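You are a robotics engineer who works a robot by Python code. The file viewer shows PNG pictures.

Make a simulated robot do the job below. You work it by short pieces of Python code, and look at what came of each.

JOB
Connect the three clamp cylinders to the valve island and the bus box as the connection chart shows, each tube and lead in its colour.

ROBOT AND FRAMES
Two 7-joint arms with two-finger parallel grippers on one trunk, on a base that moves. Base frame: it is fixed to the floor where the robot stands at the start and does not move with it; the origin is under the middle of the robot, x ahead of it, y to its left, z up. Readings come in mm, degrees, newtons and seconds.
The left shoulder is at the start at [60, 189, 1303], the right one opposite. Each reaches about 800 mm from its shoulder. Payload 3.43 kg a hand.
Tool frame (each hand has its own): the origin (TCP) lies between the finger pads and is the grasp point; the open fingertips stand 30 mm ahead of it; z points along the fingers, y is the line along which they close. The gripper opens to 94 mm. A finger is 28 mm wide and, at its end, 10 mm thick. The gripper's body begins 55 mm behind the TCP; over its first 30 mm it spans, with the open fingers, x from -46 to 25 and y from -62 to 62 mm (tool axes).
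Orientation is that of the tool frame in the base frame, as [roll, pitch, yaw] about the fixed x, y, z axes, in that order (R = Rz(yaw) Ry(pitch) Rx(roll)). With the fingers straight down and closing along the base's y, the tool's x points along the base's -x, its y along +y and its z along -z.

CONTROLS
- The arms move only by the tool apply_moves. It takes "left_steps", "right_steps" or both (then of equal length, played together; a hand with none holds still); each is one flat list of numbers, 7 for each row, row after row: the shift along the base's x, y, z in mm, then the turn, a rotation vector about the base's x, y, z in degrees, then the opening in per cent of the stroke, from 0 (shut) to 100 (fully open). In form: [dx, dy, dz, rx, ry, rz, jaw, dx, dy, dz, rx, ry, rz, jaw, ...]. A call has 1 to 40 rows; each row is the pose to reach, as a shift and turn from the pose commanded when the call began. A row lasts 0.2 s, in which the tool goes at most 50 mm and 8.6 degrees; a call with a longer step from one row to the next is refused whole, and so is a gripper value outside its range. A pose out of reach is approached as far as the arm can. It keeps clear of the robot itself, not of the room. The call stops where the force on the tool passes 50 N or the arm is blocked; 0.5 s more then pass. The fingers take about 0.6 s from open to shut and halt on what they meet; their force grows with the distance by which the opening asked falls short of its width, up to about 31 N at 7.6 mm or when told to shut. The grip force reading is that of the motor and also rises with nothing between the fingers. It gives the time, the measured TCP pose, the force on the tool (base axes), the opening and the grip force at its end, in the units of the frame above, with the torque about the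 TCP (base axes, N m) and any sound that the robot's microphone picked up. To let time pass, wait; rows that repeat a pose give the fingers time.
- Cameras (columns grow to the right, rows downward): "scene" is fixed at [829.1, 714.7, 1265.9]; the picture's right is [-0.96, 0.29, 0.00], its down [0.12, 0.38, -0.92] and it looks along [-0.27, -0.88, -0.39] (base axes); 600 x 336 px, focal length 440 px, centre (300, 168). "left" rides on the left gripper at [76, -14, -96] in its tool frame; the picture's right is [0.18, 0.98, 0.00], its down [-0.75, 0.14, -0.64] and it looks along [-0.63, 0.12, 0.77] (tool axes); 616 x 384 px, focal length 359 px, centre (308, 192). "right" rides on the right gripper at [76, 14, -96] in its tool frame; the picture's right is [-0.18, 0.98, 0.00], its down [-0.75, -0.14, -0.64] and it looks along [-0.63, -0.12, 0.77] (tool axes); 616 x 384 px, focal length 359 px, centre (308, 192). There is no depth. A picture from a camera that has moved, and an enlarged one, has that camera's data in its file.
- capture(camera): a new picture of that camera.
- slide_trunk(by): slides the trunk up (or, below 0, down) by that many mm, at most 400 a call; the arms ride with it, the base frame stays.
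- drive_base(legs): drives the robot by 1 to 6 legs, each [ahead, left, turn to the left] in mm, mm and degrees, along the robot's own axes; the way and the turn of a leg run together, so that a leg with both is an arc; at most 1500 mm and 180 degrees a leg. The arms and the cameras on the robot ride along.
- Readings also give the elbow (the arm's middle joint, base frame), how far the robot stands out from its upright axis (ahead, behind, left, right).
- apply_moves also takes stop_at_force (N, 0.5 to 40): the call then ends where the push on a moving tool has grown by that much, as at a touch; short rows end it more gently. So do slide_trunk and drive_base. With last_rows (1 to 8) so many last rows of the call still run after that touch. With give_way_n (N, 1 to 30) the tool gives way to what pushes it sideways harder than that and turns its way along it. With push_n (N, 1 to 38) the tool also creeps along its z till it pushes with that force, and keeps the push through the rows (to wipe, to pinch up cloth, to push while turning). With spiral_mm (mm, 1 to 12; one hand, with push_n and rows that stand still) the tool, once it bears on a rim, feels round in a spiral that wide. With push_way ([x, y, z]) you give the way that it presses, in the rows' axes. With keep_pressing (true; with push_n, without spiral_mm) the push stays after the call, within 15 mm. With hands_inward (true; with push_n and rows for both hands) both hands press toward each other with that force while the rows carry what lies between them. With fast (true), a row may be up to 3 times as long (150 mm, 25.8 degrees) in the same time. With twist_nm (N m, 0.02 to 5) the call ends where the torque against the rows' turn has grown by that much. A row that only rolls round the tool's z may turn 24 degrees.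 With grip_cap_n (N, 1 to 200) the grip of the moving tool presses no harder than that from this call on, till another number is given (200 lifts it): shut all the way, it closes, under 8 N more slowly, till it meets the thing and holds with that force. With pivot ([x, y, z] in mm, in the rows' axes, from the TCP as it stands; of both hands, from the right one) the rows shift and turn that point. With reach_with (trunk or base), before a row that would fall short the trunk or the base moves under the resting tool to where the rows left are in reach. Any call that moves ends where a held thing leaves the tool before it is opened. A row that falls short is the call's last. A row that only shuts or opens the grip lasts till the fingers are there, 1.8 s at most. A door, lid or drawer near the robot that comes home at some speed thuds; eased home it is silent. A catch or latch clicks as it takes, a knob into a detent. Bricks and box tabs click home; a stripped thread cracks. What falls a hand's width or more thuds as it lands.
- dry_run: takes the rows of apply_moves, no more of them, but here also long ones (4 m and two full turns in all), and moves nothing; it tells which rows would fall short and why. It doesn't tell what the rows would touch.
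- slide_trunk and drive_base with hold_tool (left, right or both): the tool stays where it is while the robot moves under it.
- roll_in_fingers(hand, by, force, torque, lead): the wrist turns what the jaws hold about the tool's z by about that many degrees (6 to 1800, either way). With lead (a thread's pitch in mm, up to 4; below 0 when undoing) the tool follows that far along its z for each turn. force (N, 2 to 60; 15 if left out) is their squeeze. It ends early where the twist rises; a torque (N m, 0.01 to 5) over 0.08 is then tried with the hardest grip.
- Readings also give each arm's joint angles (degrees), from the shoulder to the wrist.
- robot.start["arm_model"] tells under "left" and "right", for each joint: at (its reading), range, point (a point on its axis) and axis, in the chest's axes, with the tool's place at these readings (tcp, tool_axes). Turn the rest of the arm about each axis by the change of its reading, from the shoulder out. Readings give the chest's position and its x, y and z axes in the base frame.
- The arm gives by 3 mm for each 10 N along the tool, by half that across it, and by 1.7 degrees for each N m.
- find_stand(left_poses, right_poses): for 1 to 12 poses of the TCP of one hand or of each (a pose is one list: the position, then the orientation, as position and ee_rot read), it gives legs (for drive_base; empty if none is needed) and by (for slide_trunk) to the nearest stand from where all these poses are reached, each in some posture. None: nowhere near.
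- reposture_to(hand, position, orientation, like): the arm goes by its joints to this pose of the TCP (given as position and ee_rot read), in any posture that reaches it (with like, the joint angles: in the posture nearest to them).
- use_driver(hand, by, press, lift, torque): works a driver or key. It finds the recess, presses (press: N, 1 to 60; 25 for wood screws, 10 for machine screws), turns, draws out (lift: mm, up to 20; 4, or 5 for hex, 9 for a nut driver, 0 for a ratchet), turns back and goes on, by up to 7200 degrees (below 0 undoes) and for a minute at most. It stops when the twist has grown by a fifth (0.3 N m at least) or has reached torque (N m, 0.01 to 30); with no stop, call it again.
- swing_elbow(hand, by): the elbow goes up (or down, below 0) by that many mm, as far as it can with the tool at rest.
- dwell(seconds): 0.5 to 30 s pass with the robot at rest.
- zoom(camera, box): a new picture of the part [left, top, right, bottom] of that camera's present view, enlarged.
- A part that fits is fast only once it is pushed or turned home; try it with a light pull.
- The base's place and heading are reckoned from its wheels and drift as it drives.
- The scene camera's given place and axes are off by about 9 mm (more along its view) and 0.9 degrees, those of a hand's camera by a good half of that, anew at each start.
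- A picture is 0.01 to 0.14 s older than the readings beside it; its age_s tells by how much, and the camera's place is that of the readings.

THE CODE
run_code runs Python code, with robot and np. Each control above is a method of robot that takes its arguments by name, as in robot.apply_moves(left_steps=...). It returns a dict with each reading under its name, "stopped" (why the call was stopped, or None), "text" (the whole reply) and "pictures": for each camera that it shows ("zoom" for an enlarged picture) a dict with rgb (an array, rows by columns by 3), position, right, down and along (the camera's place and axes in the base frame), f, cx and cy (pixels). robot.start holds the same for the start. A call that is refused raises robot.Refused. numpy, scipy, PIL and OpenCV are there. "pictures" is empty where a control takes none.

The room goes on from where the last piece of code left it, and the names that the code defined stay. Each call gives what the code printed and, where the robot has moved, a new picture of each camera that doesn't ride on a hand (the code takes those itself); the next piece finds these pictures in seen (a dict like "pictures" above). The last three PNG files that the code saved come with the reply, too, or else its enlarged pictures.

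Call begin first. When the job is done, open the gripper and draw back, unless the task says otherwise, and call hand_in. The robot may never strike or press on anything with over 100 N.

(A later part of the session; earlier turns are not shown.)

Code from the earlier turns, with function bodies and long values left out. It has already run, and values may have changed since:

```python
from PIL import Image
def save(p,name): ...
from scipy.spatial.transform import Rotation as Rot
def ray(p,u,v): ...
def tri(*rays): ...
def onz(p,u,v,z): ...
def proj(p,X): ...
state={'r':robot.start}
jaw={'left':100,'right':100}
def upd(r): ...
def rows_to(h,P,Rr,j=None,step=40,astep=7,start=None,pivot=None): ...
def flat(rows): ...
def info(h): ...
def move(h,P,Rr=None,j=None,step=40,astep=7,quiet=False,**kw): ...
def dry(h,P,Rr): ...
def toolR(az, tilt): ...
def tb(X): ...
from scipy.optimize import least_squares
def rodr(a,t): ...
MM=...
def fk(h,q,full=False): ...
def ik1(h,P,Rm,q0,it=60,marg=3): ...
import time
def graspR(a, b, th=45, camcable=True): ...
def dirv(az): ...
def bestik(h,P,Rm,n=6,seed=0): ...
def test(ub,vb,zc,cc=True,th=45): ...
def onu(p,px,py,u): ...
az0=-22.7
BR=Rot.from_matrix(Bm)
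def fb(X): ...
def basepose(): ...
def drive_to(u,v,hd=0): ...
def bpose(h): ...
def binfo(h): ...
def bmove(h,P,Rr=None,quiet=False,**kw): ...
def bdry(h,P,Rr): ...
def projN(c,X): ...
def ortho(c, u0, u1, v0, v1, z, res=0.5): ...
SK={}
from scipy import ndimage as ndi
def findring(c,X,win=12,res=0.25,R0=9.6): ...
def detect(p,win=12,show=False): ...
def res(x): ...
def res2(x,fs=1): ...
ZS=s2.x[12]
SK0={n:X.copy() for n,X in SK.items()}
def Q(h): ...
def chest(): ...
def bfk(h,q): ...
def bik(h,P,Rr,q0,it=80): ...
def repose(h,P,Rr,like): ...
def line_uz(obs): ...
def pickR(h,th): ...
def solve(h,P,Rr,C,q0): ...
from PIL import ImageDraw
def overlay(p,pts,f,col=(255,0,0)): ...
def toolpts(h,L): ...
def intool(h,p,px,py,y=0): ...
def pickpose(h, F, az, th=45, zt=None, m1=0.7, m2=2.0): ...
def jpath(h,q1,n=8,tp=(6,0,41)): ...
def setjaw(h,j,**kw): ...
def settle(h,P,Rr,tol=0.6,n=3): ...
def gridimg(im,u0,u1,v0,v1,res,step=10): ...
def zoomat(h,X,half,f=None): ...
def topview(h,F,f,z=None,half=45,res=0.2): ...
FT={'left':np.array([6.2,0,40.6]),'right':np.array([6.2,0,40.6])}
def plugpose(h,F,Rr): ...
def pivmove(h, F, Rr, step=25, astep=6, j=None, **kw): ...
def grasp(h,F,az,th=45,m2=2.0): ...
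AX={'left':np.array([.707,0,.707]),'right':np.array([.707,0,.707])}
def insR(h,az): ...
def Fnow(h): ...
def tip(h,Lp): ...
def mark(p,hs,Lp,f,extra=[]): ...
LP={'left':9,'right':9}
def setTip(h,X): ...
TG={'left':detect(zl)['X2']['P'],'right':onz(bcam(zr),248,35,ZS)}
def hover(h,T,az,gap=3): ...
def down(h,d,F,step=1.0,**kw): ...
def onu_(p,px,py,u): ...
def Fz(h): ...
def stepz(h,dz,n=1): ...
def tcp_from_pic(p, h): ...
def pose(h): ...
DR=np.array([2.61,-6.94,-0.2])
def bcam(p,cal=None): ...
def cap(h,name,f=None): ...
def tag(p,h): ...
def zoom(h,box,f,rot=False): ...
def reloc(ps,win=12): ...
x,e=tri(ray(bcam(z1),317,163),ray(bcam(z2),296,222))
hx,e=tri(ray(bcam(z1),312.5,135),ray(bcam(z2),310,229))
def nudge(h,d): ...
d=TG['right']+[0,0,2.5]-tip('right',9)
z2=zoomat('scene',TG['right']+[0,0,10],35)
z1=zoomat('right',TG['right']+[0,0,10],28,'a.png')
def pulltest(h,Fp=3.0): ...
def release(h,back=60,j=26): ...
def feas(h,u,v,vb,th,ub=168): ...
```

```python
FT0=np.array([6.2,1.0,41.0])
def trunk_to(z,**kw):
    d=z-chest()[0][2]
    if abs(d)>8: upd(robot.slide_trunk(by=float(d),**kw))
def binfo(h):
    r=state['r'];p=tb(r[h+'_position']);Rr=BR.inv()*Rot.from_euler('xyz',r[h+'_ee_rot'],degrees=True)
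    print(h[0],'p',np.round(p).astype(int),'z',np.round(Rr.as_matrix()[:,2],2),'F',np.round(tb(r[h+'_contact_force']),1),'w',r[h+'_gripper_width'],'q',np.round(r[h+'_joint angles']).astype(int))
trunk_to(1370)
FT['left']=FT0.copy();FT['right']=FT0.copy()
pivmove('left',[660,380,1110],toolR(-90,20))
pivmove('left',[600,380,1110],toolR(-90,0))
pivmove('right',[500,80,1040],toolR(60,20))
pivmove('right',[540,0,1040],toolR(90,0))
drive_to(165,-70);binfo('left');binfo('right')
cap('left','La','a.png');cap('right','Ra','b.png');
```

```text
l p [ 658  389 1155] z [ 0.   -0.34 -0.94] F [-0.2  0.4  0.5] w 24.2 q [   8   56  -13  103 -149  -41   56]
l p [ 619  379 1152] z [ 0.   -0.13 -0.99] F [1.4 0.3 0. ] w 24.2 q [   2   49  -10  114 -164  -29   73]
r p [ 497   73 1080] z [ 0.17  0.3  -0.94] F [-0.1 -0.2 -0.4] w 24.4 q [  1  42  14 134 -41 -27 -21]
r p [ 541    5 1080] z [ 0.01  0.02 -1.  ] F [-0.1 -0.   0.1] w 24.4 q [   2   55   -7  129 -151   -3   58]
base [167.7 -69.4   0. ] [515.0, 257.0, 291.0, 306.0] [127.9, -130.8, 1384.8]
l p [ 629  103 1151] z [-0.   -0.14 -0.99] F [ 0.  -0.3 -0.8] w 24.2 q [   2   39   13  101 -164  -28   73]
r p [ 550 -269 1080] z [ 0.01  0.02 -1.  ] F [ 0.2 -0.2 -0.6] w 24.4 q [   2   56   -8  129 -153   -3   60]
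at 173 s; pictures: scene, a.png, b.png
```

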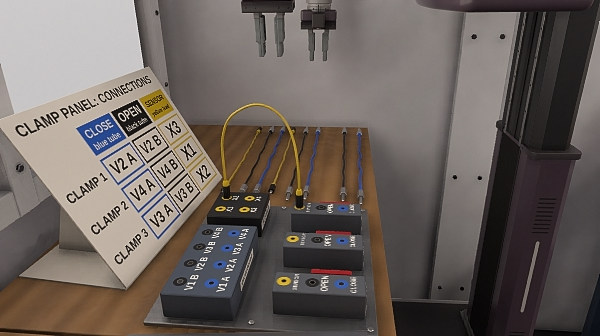

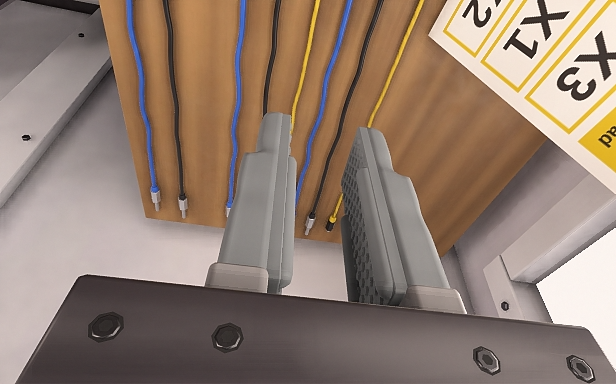

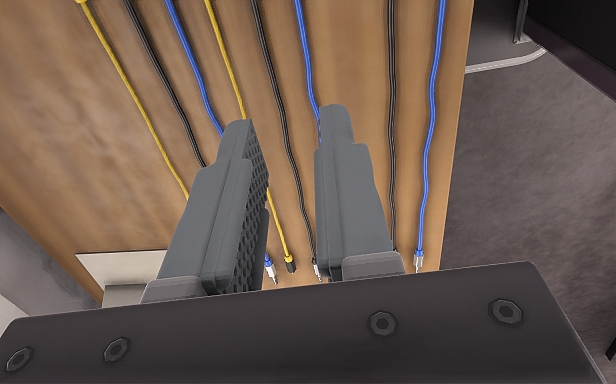

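```python
def goto(h,P,Rr,seed,zmin=None,check=True):
    q,e=bik(h,P,Rr,seed)
    assert e<1,(q,e)
    q0=Q(h);path=np.array([(lambda pr:pr[0]+pr[1].apply([0,0,35]))(bfk(h,q0+(q-q0)*s)) for s in np.linspace(0,1,11)])
    print('path min',np.round(path.min(0)),'max',np.round(path.max(0)))
    if zmin is not None: assert path[:,2].min()>zmin
    return repose(h,P,Rr,q)
UP={'left':toolR(-90,0),'right':toolR(90,0)}
goto('left',[640,90,1090],UP['left'],[0,50,20,80,0,25,-90],1000)
goto('right',[640,-290,1090],UP['right'],[0,50,20,80,0,25,-90],1000)
trunk_to(1250)
bmove('left',[742,85,905],UP['left']);bmove('right',[742,-305,905],UP['right'])
pl=cap('left','La','a.png');pr=cap('right','Ra','b.png');
```

```text
path min [ 628.   69. 1055.] max [ 741.  127. 1117.]
l p [ 640   89 1090] z [ 0.  0. -1.] F [ 0.3  0.3 -0.5] w 24.2 q [ -4  45  22  90   0  24 -86]
path min [ 548. -334. 1046.] max [ 642. -266. 1057.]
r p [ 640 -290 1088] z [-0. -0. -1.] F [ 0.7  0.2 -0.3] w 24.4 q [  4  66 -28 117   0  24 -94]
l p [742  84 904] z [ 0.  0. -1.] F [ 0.  -0.5 -0.2] w 24.2 q [ -4  78  -4  67   0  39 -86]
r p [ 743 -305  907] z [-0.01 -0.   -1.  ] F [-0.8 -0.9 -0.7] w 24.4 q [  5  89 -26  77   0  41 -95]
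at 185 s; pictures: scene, a.png, b.png
```

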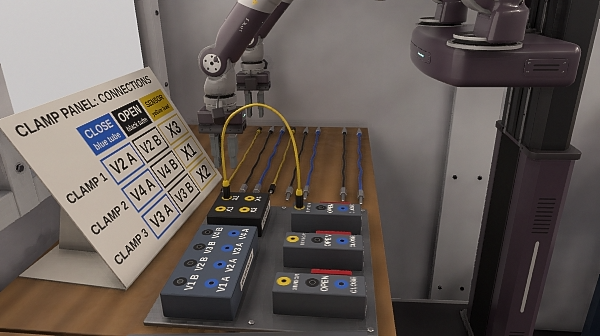

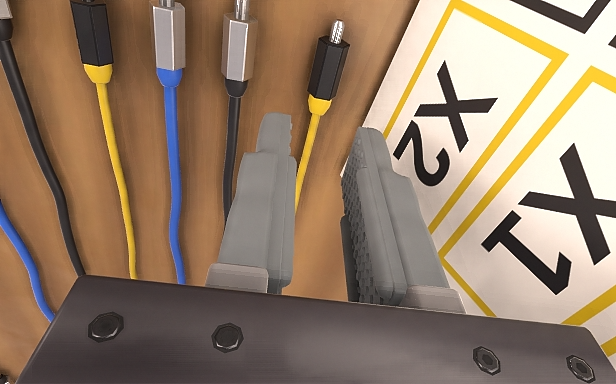

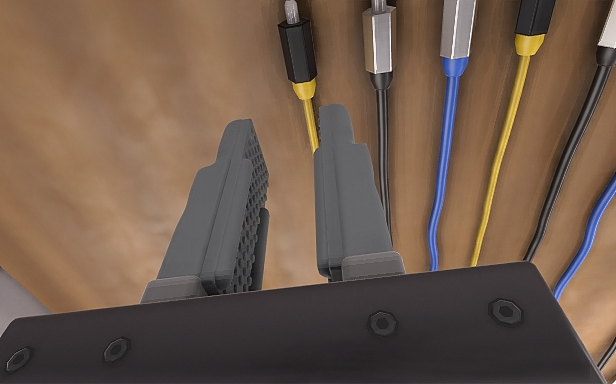

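```python
print([onz(bcam(pl),*a,820) for a in [(412,0),(367,125)]])
def findplug(p,F,az,kind,wu=12,wv=25,waz=8,f=None,z=825.7):
    c=bcam(p);res=0.4;a=dirv(az)[:2];cen=np.array(F[:2])-a*8;H=72
    b=(cen[0]-H,cen[0]+H,cen[1]-H,cen[1]+H);im8=ortho(c,*b,z,res);im=im8.astype(np.float32);s=im.sum(-1)+12
    ch=np.stack([(im[...,0]-im[...,2])/s,1.5*(im[...,1]-(im[...,0]+im[...,2])/2)/s],-1)
    valid=im.sum(-1)>0;tm=valid&(ch[...,0]>0.12)&(np.abs(ch[...,1])<0.05);med=np.median(ch[tm],0)
    nt=np.clip(np.linalg.norm(ch-med,axis=-1)/(0.5*med[0]),0,1)**2
    nt=np.maximum(nt,np.clip((0.42-s/np.median(s[tm]))/0.12,0,1));nt[~valid]=0.4
    Lp,rp=(9,2.9) if kind=='s' else (27,3.5)
    def sdf(al,lat):
        d1=np.maximum(np.abs(lat)-7.2,np.abs(al+13)-13.3)
        d2=np.hypot(np.maximum(al-(Lp-rp),0)+np.minimum(al,0),lat)-rp
        d3=np.maximum(np.abs(lat)-(6+(al+26)*0.15),np.abs(al+31)-5)
        d4=np.maximum(np.abs(lat)-2.6,np.abs(al+42)-8)
        return np.minimum(np.minimum(d1,d2),np.minimum(d3,d4))
    rs=np.random.RandomState(0);G=np.mgrid[-40:32:0.5,-11:11.01:0.5].reshape(2,-1).T;D=sdf(G[:,0],G[:,1]);m=np.abs(D)<2.2;G=G[m];w=-np.tanh(D[m]/0.4)
    w=w*np.where((G[:,0]>Lp-3)|((np.abs(G[:,0])<2.2)&(np.abs(G[:,1])>4)),3,1)
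    def pts(x,G):
        a=dirv(x[2])[:2];n=np.array([-a[1],a[0]]);return x[:2]+G[:,:1]*a+G[:,1:]*n
    def sc(x,img):
        Pp=pts(np.array(x),G);return -(ndi.map_coordinates(img,[(b[1]-Pp[:,0])/res,(b[3]-Pp[:,1])/res],order=1)-0.5)@w/np.abs(w).sum()*2
    g=ndi.gaussian_filter(nt,2);g1=ndi.gaussian_filter(nt,0.7)
    cands=sorted([(sc([F[0]+du,F[1]+dv,az+da],g),F[0]+du,F[1]+dv,az+da) for du in np.arange(-wu,wu+.1,2) for dv in np.arange(-wv,wv+.1,2.5) for da in np.arange(-waz,waz+.1,4)])[:4]
    from scipy.optimize import minimize
    o=min([minimize(sc,np.array(k[1:]),args=(g1,),method='Nelder-Mead',options=dict(initial_simplex=np.array(k[1:])+np.vstack([np.zeros(3),np.eye(3)*1.5]),xatol=.05,fatol=1e-4)) for k in cands],key=lambda o:o.fun)
    x=o.x;print('plug',np.round(x,1),'score',round(-o.fun,2))
    I=Image.fromarray(im8).resize((720,720));d=ImageDraw.Draw(I)
    for q in pts(x,G[np.abs(D[m])<0.26][::3]): d.point([((b[3]-q[1])/res*2+.5,(b[1]-q[0])/res*2+.5)],fill=(255,0,0))
    cx,cy=(b[3]-x[1]+a[1]*8)/res*2,(b[1]-x[0]+a[0]*8)/res*2;I=I.crop((int(cx-220),int(cy-90),int(cx+220),int(cy+90)))
    if f:I.save(f)
    return x,-o.fun,I
def stack(ims,f,horiz=False):
    ims=[Image.fromarray(i['rgb']) if isinstance(i,dict) else i for i in ims]
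    W=sum(i.width for i in ims) if horiz else max(i.width for i in ims);H=max(i.height for i in ims) if horiz else sum(i.height for i in ims)
    o=Image.new('RGB',(W,H));k=0
    for i in ims:o.paste(i,(k,0) if horiz else (0,k));k+=i.width if horiz else i.height
    o.save(f)
t=time.time()
xl,_,I1=findplug(pl,(745,118),90,'s');xr,_,I2=findplug(pr,(738,-340),-90,'s');stack([I1,I2],'a.png');print(time.time()-t)
```

```text
[array([777.09, 135.05, 820.  ]), array([775.85,  71.44, 820.  ])]
plug [747.  113.4  88.8] score 0.72
plug [ 737.3 -337.1  -91.1] score 0.58
0.7613997459411621
at 185 s; pictures: a.png
```

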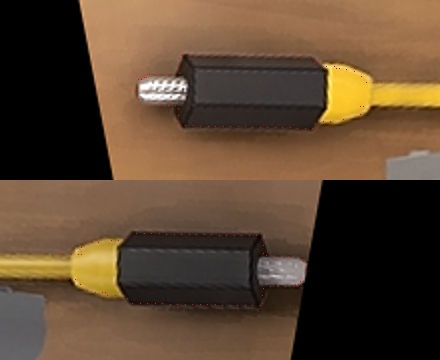

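```python
def both(dl,dr,step=30,jl=None,jr=None,**kw):
    if jl is not None: jaw['left']=jl
    if jr is not None: jaw['right']=jr
    dl=fb(dl);dr=fb(dr);n=int(max(1,np.ceil(max(np.linalg.norm(dl),np.linalg.norm(dr))/step)))
    r=upd(robot.apply_moves(left_steps=flat([list(dl*(i+1)/n)+[0,0,0,jaw['left']] for i in range(n)]),right_steps=flat([list(dr*(i+1)/n)+[0,0,0,jaw['right']] for i in range(n)]),**kw))
    return r
Z3=np.zeros(3)
def grab_up(xl,xr):
    both(Z3,Z3,jl=25,jr=25)
    Pl=np.r_[xl[:2]-dirv(xl[2])[:2]*13,851.5];Pr=np.r_[xr[:2]-dirv(xr[2])[:2]*13,852]
    bmove('left',Pl+[0,0,22],toolR(xl[2]+180,0),quiet=True);bmove('right',Pr+[0,0,22],toolR(xr[2]+180,0),quiet=True)
    both(Pl+[0,0,18]-bpose('left')[0],Pr+[0,0,18]-bpose('right')[0])
    r=both(Pl-bpose('left')[0],Pr-bpose('right')[0],step=4,stop_at_force=4)
    if r['stopped']: binfo('left');binfo('right');return False
    both(Z3,Z3,jl=0,jr=0);binfo('left');binfo('right');return True
if grab_up(xl,xr):
    both([-10,0,45],[-10,0,45],step=15);binfo('left');binfo('right')
zoom('scene',[190,90,390,220],'a.png');cap('left','La','b.png');
```

```text
l p [748 101 850] z [-0. -0. -1.] F [-0.2 -0.3 -0.4] w 13.6 q [ -2  88  -4  57   0  40 -89]
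r p [ 740 -324  852] z [ 0.  0. -1.] F [-0.7  1.   0.6] w 13.6 q [  7  96 -24  70   0  38 -96]
l p [737 104 894] z [-0. -0. -1.] F [ 0.9 -1.3 -0.5] w 13.5 q [ -2  77  -2  67   0  38 -89]
r p [ 728 -324  899] z [ 0.  0. -1.] F [0.4 1.1 1.3] w 13.6 q [  7  87 -24  81   0  36 -96]
at 191 s; pictures: scene, a.png, b.png
```

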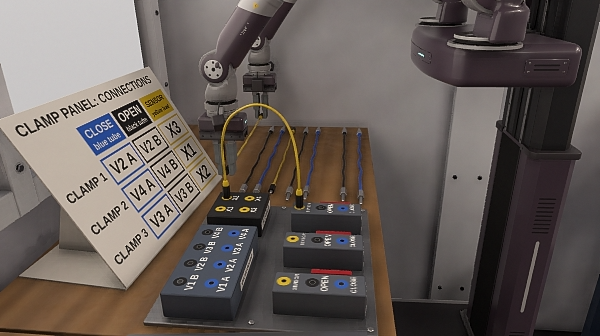

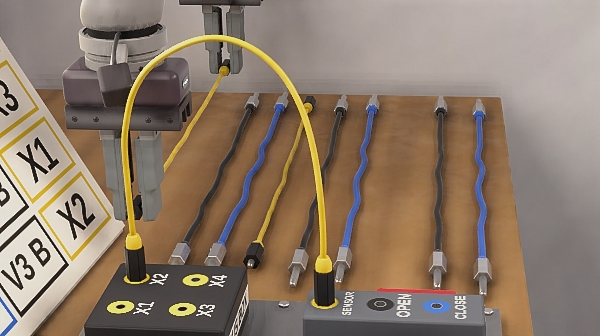

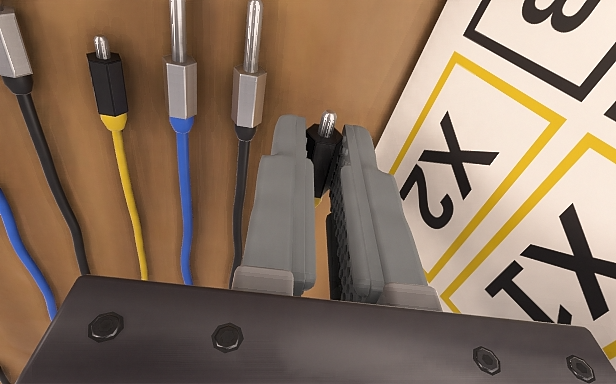

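```python
def put_down(u):
    pl_,pr_=bpose('left')[0],bpose('right')[0]
    both([u-pl_[0],-2.5,0],[u-pr_[0],1.0,0],step=30)
    pl_,pr_=bpose('left')[0],bpose('right')[0]
    both([u-pl_[0],0,862-pl_[2]],[u-pr_[0],0,862.5-pr_[2]],step=15)
    pl_,pr_=bpose('left')[0],bpose('right')[0]
    both([0,0,851.5-pl_[2]],[0,0,852.5-pr_[2]],step=2,stop_at_force=4);binfo('left');binfo('right')
    both(Z3,Z3,jl=27,jr=27)
    pl_,pr_=bpose('left')[0],bpose('right')[0]
    both([0,0,60],[0,0,60],step=20)
    return pl_[:2]+[0,13],pr_[:2]-[0,13]
Fl,Fr=put_down(517);print(Fl,Fr)
zoom('scene',[190,90,390,220],'a.png');
```

```text
l p [517 100 852] z [-0.  0. -1.] F [ 0.2  0.2 -0.2] w 13.5 q [ -4  58  18 113   0  -9 -88]
r p [ 517 -322  852] z [ 0.  0. -1.] F [ 0.4 -0.4  0. ] w 13.2 q [  12   69   -4  124   -1  -10 -100]
[515.6  112.71] [ 515.66 -335.82]
at 198 s; pictures: scene, a.png
```

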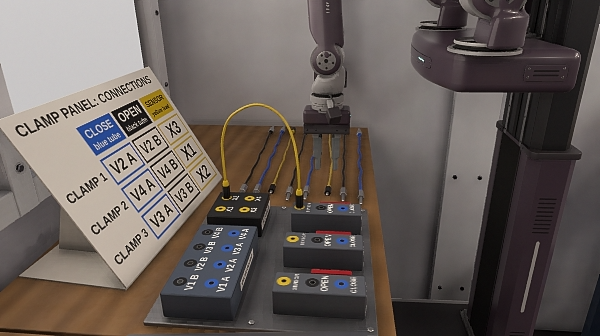

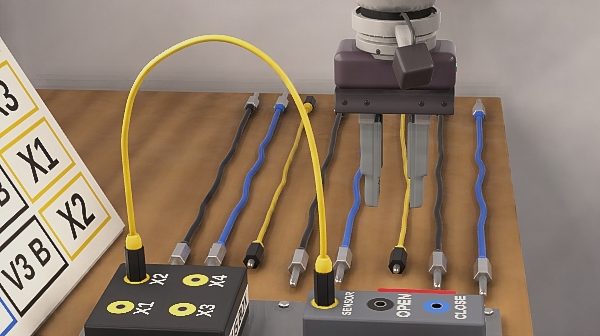

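```python
TH={'left':45,'right':45}
def look_plug(h,F,kind,th=45,wv=25):
    az=90 if h=='left' else -90
    if jaw[h]!=28: setjaw(h,28)
    P,Rr=pickpose(h,F,az,th);P=P-dirv(az)*25+[0,0,45]
    goto(h,P,Rr,[-25,60,30,85,-55,45,-5],845)
    p=zoomat(h,[F[0],F[1],826],52)
    x,s,I=findplug(p,F,az,kind,wv=wv);return x,s,I
def grasp(h,F,az,th=45,m2=2.0):
    P,Rr=pickpose(h,F,az,th,m2=m2)
    bmove(h,P+[0,0,25],Rr,step=20,quiet=True)
    bmove(h,P+[0,0,6],Rr,step=10,quiet=True)
    r=bmove(h,P+[0,0,-4],Rr,step=1.5,stop_at_force=3,quiet=True)
    cz=toolpts(h,[[-14,0,30]])[0][2];print('corner z',round(cz,1))
    assert 816.5<cz<822,'early touch'
    p,_=bpose(h);nudge(h,[P[0]-p[0],P[1]-p[1],0.7])
    setjaw(h,0);binfo(h)
    p,R0=bpose(h);FT[h]=R0.inv().apply(np.r_[F[0],F[1],cz+6.8]-p);AX[h]=R0.inv().apply(dirv(az));print('FT',FT[h],AX[h]);FT[h][1]=1.0;AX[h][1]=0
    LP[h]=9 if KIND=='s' else 27
    assert 11<state['r'][h+'_gripper_width']<16
    bmove(h,p-dirv(az)*6+[0,0,32],R0,step=11,quiet=True)
def upd(r):
    state['r']=r
    if r.get('stopped') and 'as much as was asked' not in r['stopped']: print('STOPPED:',r['stopped'])
    for l in r['text'].split('\n'):
        if 'heard' in l or 'short' in l: print('>>',l[:200])
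    return r
KIND='s'
both([0,0,0],[0,0,50])
xl,s,I1=look_plug('left',Fl,KIND);assert s>0.4
grasp('left',xl[:2],xl[2])
pivmove('left',[xl[0],xl[1]-15,872],toolR(-90,0))
xr,s,I2=look_plug('right',Fr+[0,28],KIND);stack([I1,I2],'a.png');assert s>0.4
grasp('right',xr[:2],xr[2])
stack([cap('left','t'),cap('right','t')],'b.png',True)
```

```text
path min [473.  69. 855.] max [517. 100. 876.]
l p [517  54 896] z [ 0.    0.71 -0.71] F [ 0.8 -1.  -0.7] w 25.6 q [-36  57  26  90 -50  48  -6]
plug [514.9 115.5  87.6] score 0.69
corner z 819.5
l p [513  81 851] z [ 0.03  0.71 -0.71] F [ 0.6 -0.4  1.5] w 13.4 q [-33  63  30  86 -60  45   0]
FT [ 5.49 -1.84 40.57] [ 0.71 -0.01  0.71]
l p [513  95 915] z [-0.  0. -1.] F [ 0.2  0.9 -0.4] w 13.4 q [ -5  35  36 109 -77   0  -8]
path min [ 482. -321.  871.] max [ 517. -274.  929.]
r p [ 515 -250  896] z [-0.   -0.71 -0.71] F [-0.1 -0.   0.1] w 26.6 q [-28  62  10 110 -64  44   2]
plug [ 514.  -314.5  -90. ] score 0.73
corner z 819.6
r p [ 513 -282  853] z [ 0.   -0.71 -0.71] F [ 1.  -0.7  0.6] w 13.5 q [-23  68  14 105 -74  43  10]
FT [ 5.06 -0.49 40.84] [ 0.71 -0.    0.71]
at 217 s; pictures: scene, a.png, b.png
```

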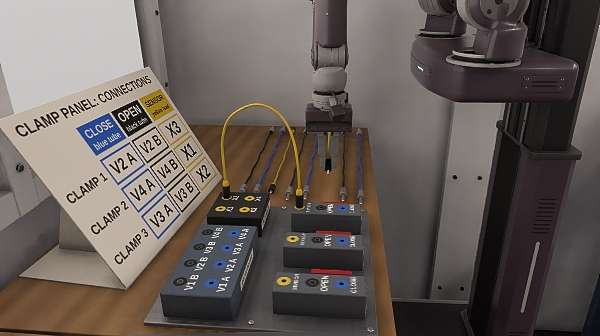

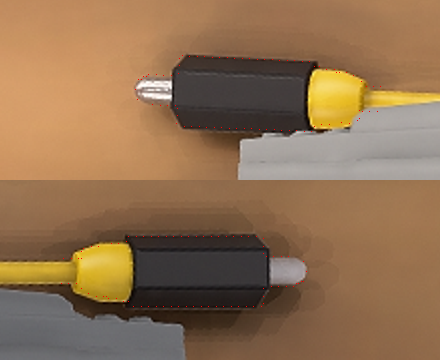

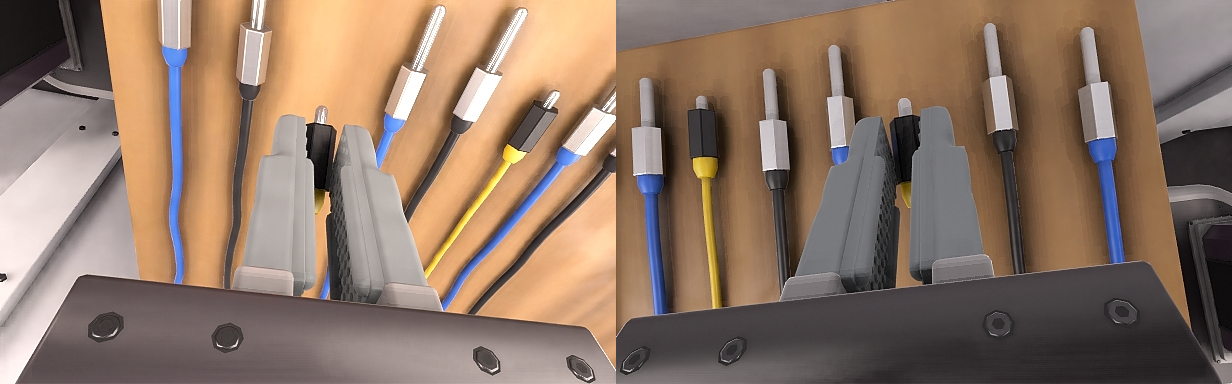

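```python
def lift_carry():
    Fl=Fnow('left');Fr=Fnow('right')
    pivmove('right',[Fr[0],Fl[1]-320,900],toolR(90,0))
    pivmove('left',[560,Fl[1]-35,940],toolR(-90,20))
    pivmove('right',[540,Fl[1]-290,940],toolR(65,20))
    trunk_to(1405)
    print(Fnow('left'),Fnow('right'))
lift_carry()
drive_to(160,260);binfo('left');binfo('right')
```

```text
r p [ 515 -214  938] z [ 0.01  0.   -1.  ] F [-0.7 -0.5 -0.8] w 13.5 q [ -9  44   4 131 -72   0 -10]
l p [560  74 980] z [-0.   -0.34 -0.94] F [-0.5  0.6 -0.2] w 13.4 q [   4   50  -12  131 -123  -24   31]
r p [ 537 -198  979] z [ 0.14  0.31 -0.94] F [ 0.4 -0.  -1.1] w 13.5 q [  0  45  -9 141 -74 -19   9]
[ 560.23   65.43 1121.64] [ 539.09 -188.65 1122.72]
base [154.3 261.7   0.3] [447.0, 256.0, 278.0, 257.0] [245.6, 178.8, 1401.9]
l p [ 550  406 1162] z [-0.   -0.34 -0.94] F [ 0.1 -0.4  0. ] w 13.4 q [   4   49  -13  131 -124  -24   32]
r p [ 528  136 1163] z [ 0.14  0.31 -0.94] F [ 0.3 -1.1  0. ] w 13.5 q [  0  46 -12 143 -75 -19  10]
at 228 s; pictures: scene
```

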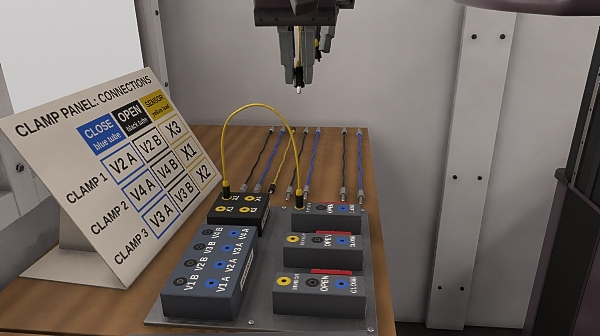

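```python
pivmove('left',[660,330,1100],insR('left',-90))
pivmove('right',[505,325,1100],insR('right',20))
trunk_to(1290)
DR[:]=[2.6,-7,-0.2]
for n in SK: SK[n]=SK0[n]+[DR[0],DR[1],0]
pivmove('right',[505,330,935],insR('right',20))
pivmove('left',SK['X3']+[0,8,48],insR('left',-90))
zl=zoom('left',[160,0,480,200],'a.png');zr=zoom('right',[60,0,460,250],'b.png')
reloc([zl,zr])
```

```text
l p [ 660  357 1132] z [ 0.   -0.71 -0.71] F [0.2 0.3 0. ] w 13.4 q [   6   71  -15   99 -117  -52   31]
>> right hand out of reach, approached as far as the arm can: row 9 (row 9: the arm would meet the robot's body; short by 15.0 mm and 4.0 degrees)
r p [ 483  301 1130] z [ 0.63  0.26 -0.73] F [-0.8 -1.  -0.6] w 13.5 q [-52  41  24 132  23 -58   8]
>> right hand out of reach, approached as far as the arm can: row 1 (row 1: the arm would meet the robot's body; short by 14.0 mm and 1.0 degrees)
r p [ 483  305 1023] z [ 0.64  0.26 -0.72] F [ 0.4 -0.2 -0.2] w 13.5 q [-52  42  25 130  24 -58   9]
l p [661 314 950] z [ 0.   -0.71 -0.71] F [ 0.4 -0.5 -0.1] w 13.4 q [   0   80  -10   89 -110  -49   28]
reloc ['X4', 'X3', 'X1', 'X4', 'X3', 'X1', 'V4A', 'V3A', 'V2A', 'V1A', 'V4B', 'V3B', 'V2B', 'V1B'] [ 2.11 -9.4  -0.34] rms 1.02
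at 237 s; pictures: scene, a.png, b.png
```

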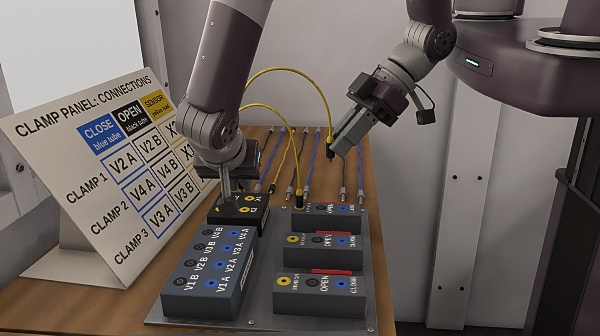

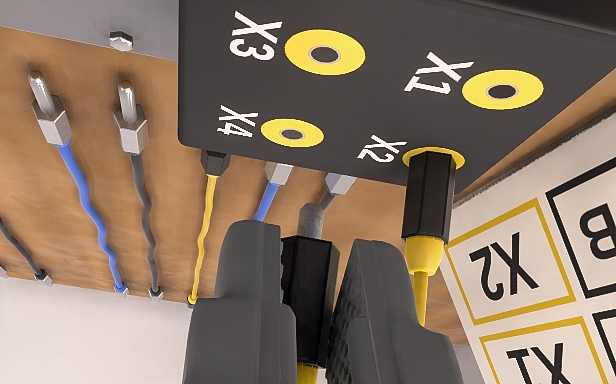

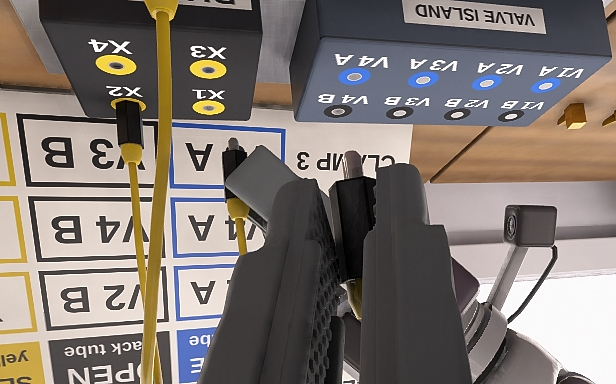

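```python
dl,dr=detect(zl,5),detect(zr,5)
T,e=tri(ray(bcam(zl),*dl['X3']['px']),ray(bcam(zr),*dr['X3']['px']));print(T,e,dl['X3']['P'],dr['X3']['P'])
x,e=tri(ray(bcam(zl),312,202),ray(bcam(zr),233,138));print(x,e,tip('left',9))
setTip('left',x)
def approach(h,T,az,gap=4):
    Rr=insR(h,az);P=plugpose(h,T+[0,0,LP[h]+gap+8],Rr);bmove(h,P,Rr,step=15,quiet=True)
    for i in range(2):
        d=T+[0,0,gap]-tip(h,LP[h])
        if np.linalg.norm(d[:2])<0.4 and abs(d[2])<1.5:break
        nudge(h,d)
    print('tip-target',tip(h,LP[h])-T)
def down(h,d,F,step=1.0,**kw):
    n=int(np.ceil(abs(d)/step));rows=[[0,0,-d*(i+1)/n,0,0,0,jaw[h]] for i in range(n)]
    r=upd(robot.apply_moves(**{h+'_steps':flat(rows)},stop_at_force=F,**kw))
    g=Fnow(h)[2]-ZS
    print('stop' if r['stopped'] else 'end','face above top',round(g,1),'F',np.round(tb(r[h+'_contact_force']),1),'w',r[h+'_gripper_width']);return r,g
T[2]=ZS
approach('left',T,-90)
r,g=down('left',15,6)
if g<6: r,g=down('left',g+7,20)
stack([zoomat('left',T+[0,0,10],30),zoomat('right',T+[0,0,10],30)],'a.png',True)
```

```text
[662.48 280.27 868.75] [0.3614076703280181, 0.361407670327996] [662.09 282.46 869.65] [661.54 280.12 869.65]
[662.5  290.34 908.37] [0.09153587062644072, 0.09153587062630296] [663.1  289.91 908.41]
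left FT [ 5.49  1.   40.57] -> [ 5.82  0.39 40.3 ]
tip-target [ 1.09 -0.3   3.96]
stop face above top 5.9 F [-0.3 -1.4 -1.9] w 13.4
>> heard: snap
end face above top -1.2 F [-2.5 -2.6 16.6] w 13.4
at 244 s; pictures: scene, a.png
```

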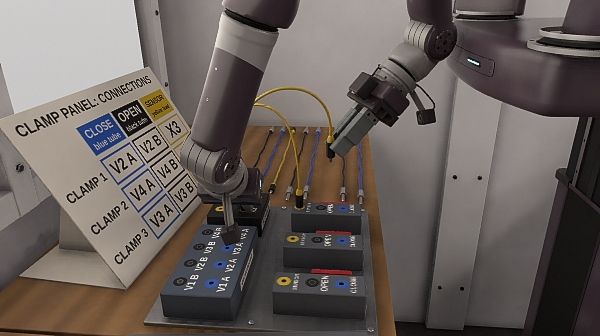

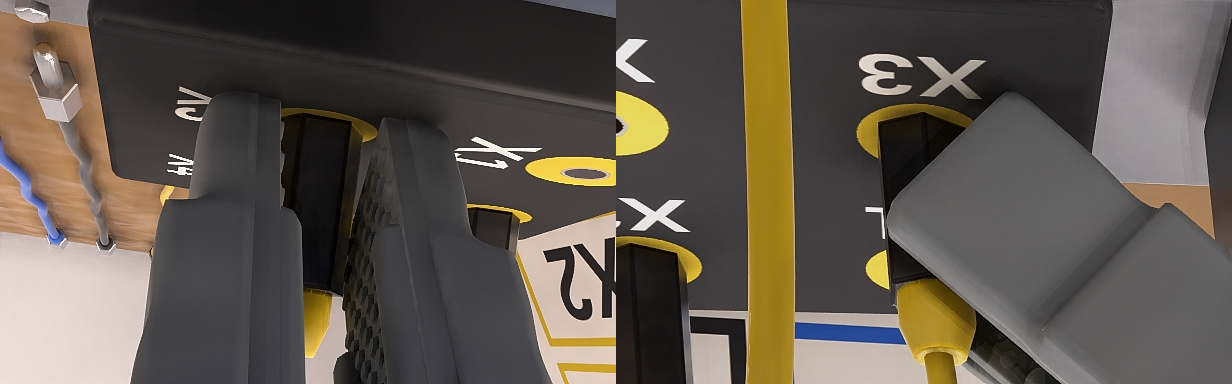

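```python
assert pulltest('left')
release('left')
pivmove('left',[660,470,1000],toolR(-90,45))
def park_left():
    ub,vb,_=basepose()
    goto('left',[ub+330,vb+400,1130],toolR(-20,0),[35,30,30,100,0,15,-55],980)
park_left()
def drive_to(u,v,hd=0,**kw):
    x,y,h0=state['r']['robot x, y, heading']
    d=Rot.from_euler('z',-h0,degrees=True).apply(fb([u,v,0])-np.array([x,y,0]))
    r=upd(robot.drive_base(legs=[[float(d[0]),float(d[1]),float(hd+az0-h0)]],**kw))
    print('base',np.round(basepose(),1),r['stands out'],r['chest position'][2])
    return r
drive_to(80,400,hold_tool='right');binfo('right')
Rr=insR('right',20);print(bdry('right',plugpose('right',SK['1S'],Rr),Rr))
```

```text
pull [8.5, 2.6, -2.1, -6.8] rise -0.4 holds
l p [662 347 944] z [-0.   -0.71 -0.7 ] F [-0.3  0.7  0.1] w 24.7 q [   5   81   -8   86 -114  -50   27]
l p [ 660  497 1032] z [ 0.   -0.7  -0.71] F [-0.3 -0.2  0.3] w 24.7 q [  23   72  -11   86 -133  -63   34]
path min [ 484.  472. 1008.] max [ 769.  743. 1095.]
l p [ 485  661 1130] z [-0.  0. -1.] F [-0.9  0.4 -0.8] w 24.7 q [ 37  18  15 114   0  32 -57]
base [ 81.2 405.    0.3] [438.0, 249.0, 451.0, 264.0] 1281.5
r p [ 482  306 1022] z [ 0.64  0.26 -0.73] F [-0.1 -0.4 -0.6] w 13.5 q [-10  40  25 132  -9 -60  -5]
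every row is in reach
at 258 s; pictures: scene
```

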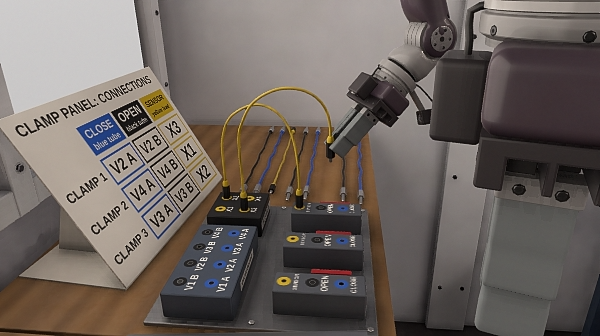

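```python
def pnp(ps,win=12):
    ob=[(p,n,d['px']) for p in ps for n,d in detect(p,win).items()]
    c0=np.array([600,380,0.])
    def T(x,X): return Rot.from_euler('z',x[2],degrees=True).apply(X-c0)+c0+[x[0],x[1],x[3]]
    cs={id(p):bcam(p) for p in ps}
    f=lambda x:np.concatenate([(projN(cs[id(p)],T(x,SK0[n]))-px)*359/p['f']/0.3 for p,n,px in ob]+[[(x[2]+0.2)/0.5,x[3]/1.0]])
    s=least_squares(f,np.r_[DR,0],loss='soft_l1');x=s.x
    print('pnp',sorted(set(o[1] for o in ob)),x,'rms',np.sqrt(np.mean(s.fun**2)).round(2))
    DR[:]=x[:3]
    for n in SK: SK[n]=T(x,SK0[n])
    return ob
pivmove('right',SK['1S']+[-25,-10,75],insR('right',20))
zr=zoom('right',[100,0,500,250],'b.png');pr=cap('right','t');ob=pnp([zr,pr],14)
pivmove('right',SK['1S']+[0,0,30],insR('right',20))
zr=zoom('right',[140,0,460,200],'a.png');ob=pnp([zr],6)
z=zoomat('scene',SK['1S']+[0,0,20],45);mark(z,['right'],9,'b.png',[SK['1S']]);mark(zr,['right'],9,'a.png',[SK['1S']])
```

```text
r p [517 464 977] z [ 0.66  0.25 -0.71] F [-0.3 -0.2  0.1] w 13.5 q [-40  53  20 110  19 -48   1]
pnp ['V1A', 'V1B', 'V2A', 'V2B', 'V3A', 'V3B', 'V4A', 'V4B'] [ 3.33 -7.71 -0.74  0.98] rms 0.6
r p [541 477 931] z [ 0.66  0.24 -0.71] F [-0.6 -0.3  0.6] w 13.5 q [-39  63  18  99  19 -45   0]
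pnp ['1S', 'V2A', 'V2B'] [ 2.85 -7.02 -0.84  1.46] rms 0.73
at 261 s; pictures: scene, b.png, a.png
```

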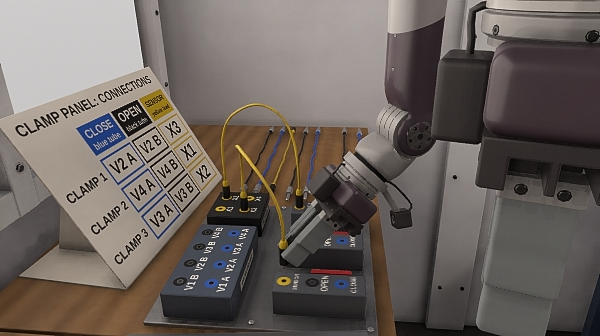

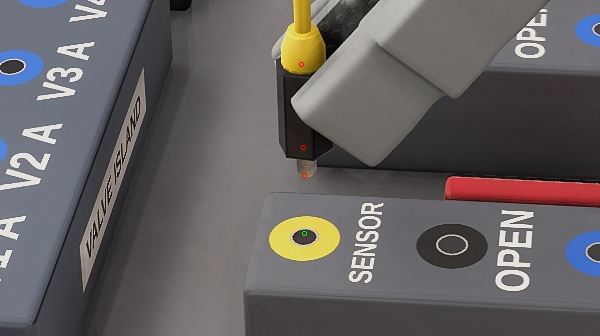

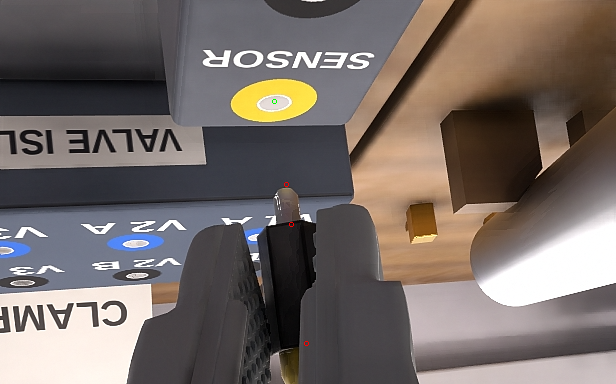

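```python
FT['right'][1]=0.6;FT['right']+=np.array([.707,0,-.707])*0.6
def insert(h,T,az):
    T=np.r_[T[:2],ZS];approach(h,T,az)
    r,g=down(h,LP[h]+6,6,step=1.0)
    if g>LP[h]-2.5: print('ON THE RIM');return False
    r,g=down(h,min(g+7,38),20)
    return g<1.0
ok=insert('right',SK['1S'],20)
stack([zoomat('right',SK['1S']+[0,0,10],30),zoomat('scene',SK['1S']+[0,0,10],35)],'a.png',True)
if ok and pulltest('right'): release('right')
```

```text
tip-target [-0.46 -0.06  4.79]
stop face above top 5.9 F [1.5 0.5 0. ] w 13.5
>> heard: snap
end face above top -0.0 F [ 0.2 -4.5 18. ] w 13.6
pull [13.0, 4.9, 2.2, -1.8, -5.7] rise 0.2 holds
r p [502 463 946] z [ 0.66  0.23 -0.71] F [ 0.3 -0.6 -1.6] w 24.6 q [-42  57  22 107  20 -51   3]
at 273 s; pictures: scene, a.png
```

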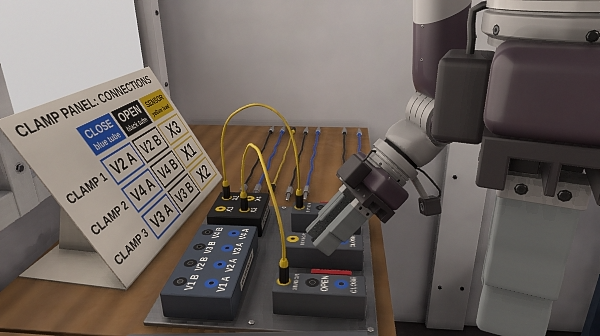

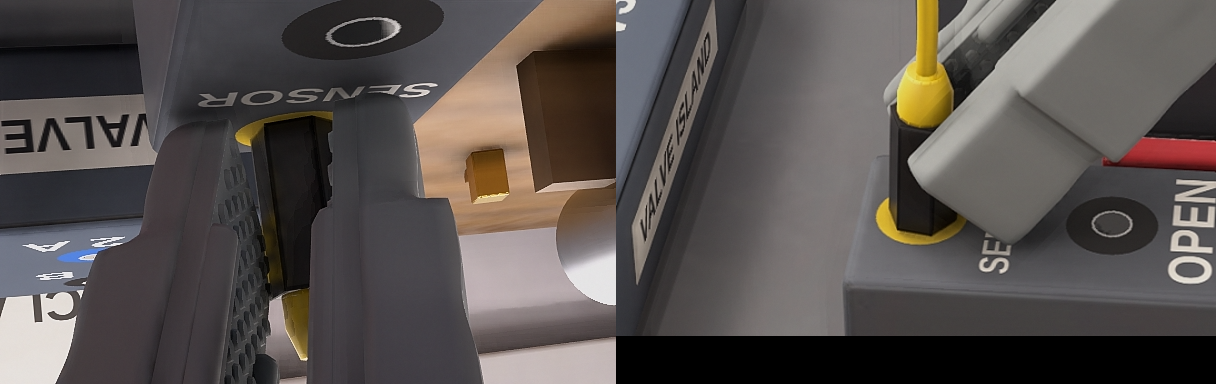

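```python
def go_leads():
    p,R0=bpose('right');bmove('right',[p[0]-25,p[1],1010],R0,quiet=True)
    trunk_to(1405)
    ub,vb,_=basepose()
    goto('right',[ub+440,vb-220,1170],UP['right'],[0,30,20,110,0,15,-90],1075)
    goto('left',[ub+440,vb+160,1170],UP['left'],[0,30,20,110,0,15,-90],1085)
    drive_to(120,-20);drive_to(165,-70)
    trunk_to(1250);binfo('left');binfo('right')
go_leads()
def look_up(ul,ur,kind):
    o=0 if kind=='s' else 8
    bmove('left',[ul,98+o,905],UP['left']);bmove('right',[ur,-322-o,905],UP['right'])
    xl,s1,I1=findplug(cap('left','t'),(ul,118),90,kind);xr,s2,I2=findplug(cap('right','t'),(ur,-338),-90,kind);stack([I1,I2],'a.png')
    assert min(s1,s2)>0.35
    return xl,xr
xl,xr=look_up(639,631,'s')
```

```text
path min [ 499.  185. 1094.] max [ 546.  473. 1135.]
r p [ 523  186 1169] z [-0.01 -0.   -1.  ] F [-0.4  0.5 -0.4] w 24.6 q [  4  38   9 108   0  25 -95]
path min [ 410.  565. 1135.] max [ 521.  801. 1215.]
l p [ 520  564 1169] z [-0.  0. -1.] F [-0.6  0.2  1.1] w 24.7 q [ -4  33  18 103   0  26 -86]
base [117.9 -33.   -0.2] [490.0, 250.0, 268.0, 320.0] 1397.6
base [160.7 -68.7   0.2] [494.0, 257.0, 264.0, 325.0] 1398.1
l p [ 605   92 1023] z [-0.  0. -1.] F [-0.5 -0.9  0.2] w 24.7 q [ -4  33  18 103   0  26 -85]
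r p [ 606 -288 1021] z [-0. -0. -1.] F [-0.1 -0.   0.9] w 24.6 q [  4  38   9 109   0  24 -94]
l p [640  98 904] z [-0.01  0.   -1.  ] F [-0.   0.1 -0.5] w 24.7 q [ -3  55  20  86   0  20 -86]
r p [ 632 -322  906] z [ 0. -0. -1.] F [-0.8 -0.3 -1.1] w 24.6 q [  9  58  12  93   0  17 -99]
plug [637.9 108.9  89.7] score 0.71
plug [ 623.5 -342.9  -92.2] score 0.61
at 291 s; pictures: scene, a.png
```

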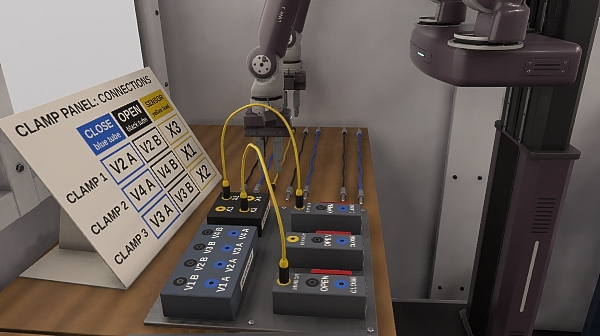

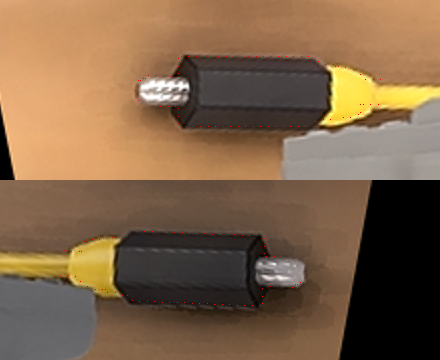

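```python
def put_down(ul,ur):
    pl_,pr_=bpose('left')[0],bpose('right')[0]
    both([ul-pl_[0],-1,0],[ur-pr_[0],0,0],step=30)
    pl_,pr_=bpose('left')[0],bpose('right')[0]
    both([ul-pl_[0],0,862-pl_[2]],[ur-pr_[0],0,862.5-pr_[2]],step=15)
    pl_,pr_=bpose('left')[0],bpose('right')[0]
    both([0,0,851.5-pl_[2]],[0,0,852.5-pr_[2]],step=2,stop_at_force=4);binfo('left');binfo('right')
    both(Z3,Z3,jl=28,jr=28)
    pl_,pr_=bpose('left')[0],bpose('right')[0]
    both([0,0,70],[0,0,110],step=25)
    return pl_[:2]+[0,13],pr_[:2]-[0,13]
def pick_both(Fl,Fr,kind,drag=25):
    global KIND;KIND=kind
    xl,s,I1=look_plug('left',Fl,kind);I1.save('a.png');assert s>0.4
    grasp('left',xl[:2],xl[2]);FT['left'][1]=0.4
    pivmove('left',[xl[0],xl[1]-15,872+(0 if kind=='s' else 8)],toolR(-90,0))
    xr,s,I2=look_plug('right',np.array(Fr)+[0,drag],kind);stack([I1,I2],'a.png');assert s>0.4
    grasp('right',xr[:2],xr[2]);FT['right'][1]=0.6
assert grab_up(xl,xr)
both([0,-2,45],[0,1,45],step=15)
Fl,Fr=put_down(516,511)
pick_both(Fl,Fr,'s')
```

```text
l p [639  96 865] z [-0. -0. -1.] F [-0.4  0.5 -0.2] w 23.4 q [ -3  60  21  82   1  17 -88]
r p [ 621 -329  863] z [-0. -0. -1.] F [ 0.7  3.1 -1. ] w 23.8 q [ 10  63  14  90  -1  14 -98]
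Traceback (most recent call last):
  File "code60", line 20, in <module>
    assert grab_up(xl,xr)
           ~~~~~~~^^^^^^^
AssertionError
at 295 s; pictures: scene
```

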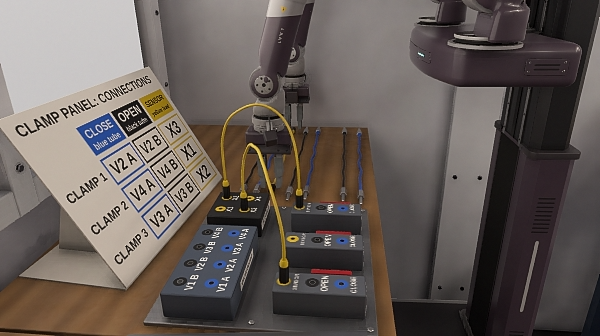

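```python
r=upd(robot.dwell(seconds=0.5));print(tb(r['right_mean force']),tb(r['right_moment']),toolpts('right',[[103,19,-117],[103,0,-117]]))
nudge('right',[0,14,0]);r=upd(robot.dwell(seconds=0.5));print(tb(r['right_mean force']),tb(r['right_moment']))
cap('right','t','a.png');cap('left','t2','b.png');zoom('scene',[230,40,350,160],'c.png');
```

```text
[ 0.45  1.78 -0.86] [-0.13  0.05  0.04] [[ 600.17 -430.17  982.32]
 [ 619.15 -430.86  982.34]]
[-0.06 -0.08  0.41] [ 0.01  0.   -0.03]
at 297 s; pictures: scene, a.png, b.png, c.png
```

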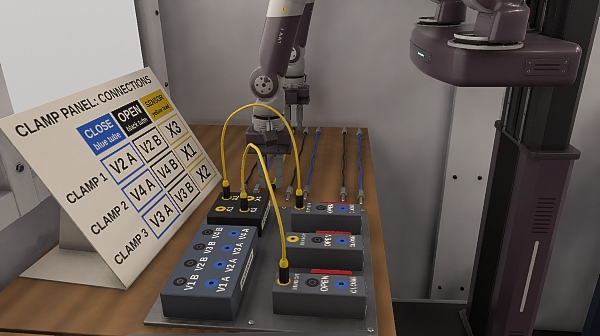

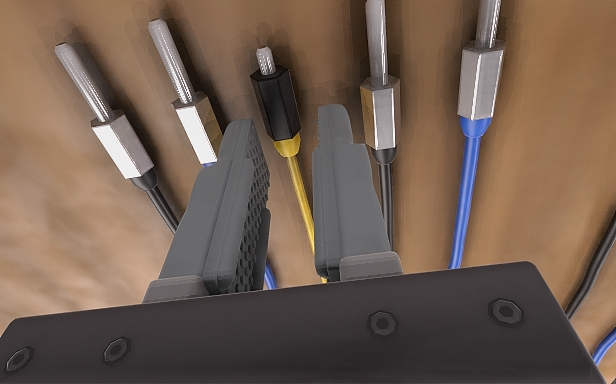

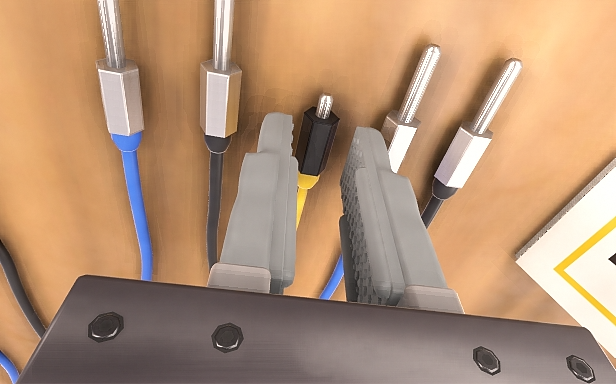

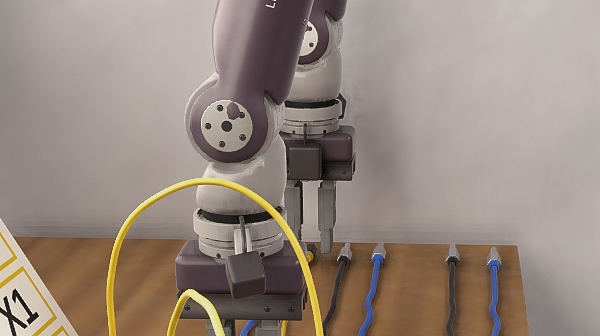

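```python
UPR=toolR(90,-15)
def look_up(ul,ur,kind):
    o=0 if kind=='s' else 8
    bmove('left',[ul,98+o,905],UP['left']);bmove('right',[ur,-305,905],UPR)
    xl,s1,I1=findplug(cap('left','t'),(ul,118),90,kind);xr,s2,I2=findplug(cap('right','t'),(ur,-340),-90,kind);stack([I1,I2],'a.png')
    assert min(s1,s2)>0.35
    return xl,xr
def grab_up(xl,xr):
    both(Z3,Z3,jl=26,jr=26)
    Pl=np.r_[xl[:2]-dirv(xl[2])[:2]*13,851.5];Pr=np.r_[xr[:2]-dirv(xr[2])[:2]*21,853.5]
    bmove('left',Pl+[0,0,22],toolR(xl[2]+180,0),quiet=True);bmove('right',Pr+[0,0,22],toolR(xr[2]+180,-15),quiet=True)
    both(Pl+[0,0,18]-bpose('left')[0],Pr+[0,0,18]-bpose('right')[0])
    r=both(Pl-bpose('left')[0],Pr-bpose('right')[0],step=4,stop_at_force=4)
    if r['stopped'] and max(bpose('left')[0][2]-Pl[2],bpose('right')[0][2]-Pr[2])>3: binfo('left');binfo('right');return False
    both(Z3,Z3,jl=0,jr=0);binfo('left');binfo('right');return True
def put_down(ul,ur):
    pl_,pr_=bpose('left')[0],bpose('right')[0]
    both([ul-pl_[0],-1,0],[ur-pr_[0],0,0],step=30)
    pl_,pr_=bpose('left')[0],bpose('right')[0]
    both([ul-pl_[0],0,862-pl_[2]],[ur-pr_[0],0,864-pr_[2]],step=15)
    pl_,pr_=bpose('left')[0],bpose('right')[0]
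    both([0,0,851.5-pl_[2]],[0,0,853.7-pr_[2]],step=2,stop_at_force=4);binfo('left');binfo('right')
    both(Z3,Z3,jl=28,jr=28)
    pl_,pr_=bpose('left')[0],bpose('right')[0]
    both([0,0,70],[0,0,110],step=25)
    bmove('right',[ur,-300,965],UP['right'],quiet=True)
    return pl_[:2]+[0,13],pr_[:2]-[0,21]
both([0,0,25],[0,0,25])
assert grab_up(xl,xr)
both([0,-2,45],[0,1,45],step=15)
Fl,Fr=put_down(516,511)
pick_both(Fl,Fr,'s')
```

```text
l p [639  97 852] z [ 0. -0. -1.] F [ 0.1 -1.1  1.1] w 13.5 q [ -3  63  21  80   0  16 -88]
r p [ 623 -322  853] z [-0.01 -0.26 -0.97] F [0.4 1.4 0.6] w 13.5 q [  2  61  24  81 -48  20 -43]
l p [517  92 855] z [ 0. -0. -1.] F [0.6 0.4 0. ] w 13.5 q [ -5  36  51  93   4   0 -89]
r p [ 512 -321  857] z [-0.01 -0.26 -0.97] F [-0.4 -0.6 -1.2] w 12.2 q [  2  32  59  87 -81  15  -9]
path min [482.  71. 867.] max [517.  94. 890.]
l p [517  45 896] z [-0.    0.71 -0.71] F [0.1 0.2 0.4] w 26.4 q [-37  51  32  88 -47  51 -10]
plug [521.7 108.4  89.1] score 0.78
corner z 820.3
l p [521  76 852] z [ 0.01  0.71 -0.71] F [0.2 0.3 1.1] w 13.5 q [-33  57  34  84 -55  48  -5]
FT [ 5.62 -0.54 40.83] [0.71 0.   0.71]
STOPPED: stopped in row 8 (left hand): the held thing left the tool; the commanded pose is now the measured one
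l p [522  83 910] z [-0.    0.17 -0.99] F [ 0.6 -0.5 -0.3] w 0.0 q [-13  34  33 108 -52  12 -25]
path min [ 470. -299.  871.] max [ 512. -268.  929.]
r p [ 510 -257  895] z [ 0.   -0.71 -0.7 ] F [-0.9  0.6 -0.5] w 26.0 q [-27  59  14 110 -65  44   3]
plug [ 513.7 -343.7  -90.6] score 0.77
corner z 819.4
r p [ 514 -311  852] z [-0.01 -0.7  -0.71] F [-0.  -0.2 -0.4] w 13.6 q [-17  64  18 105 -79  43  10]
FT [ 3.08 -0.21 40.16] [ 0.71 -0.    0.7 ]
at 333 s; pictures: scene, a.png
```

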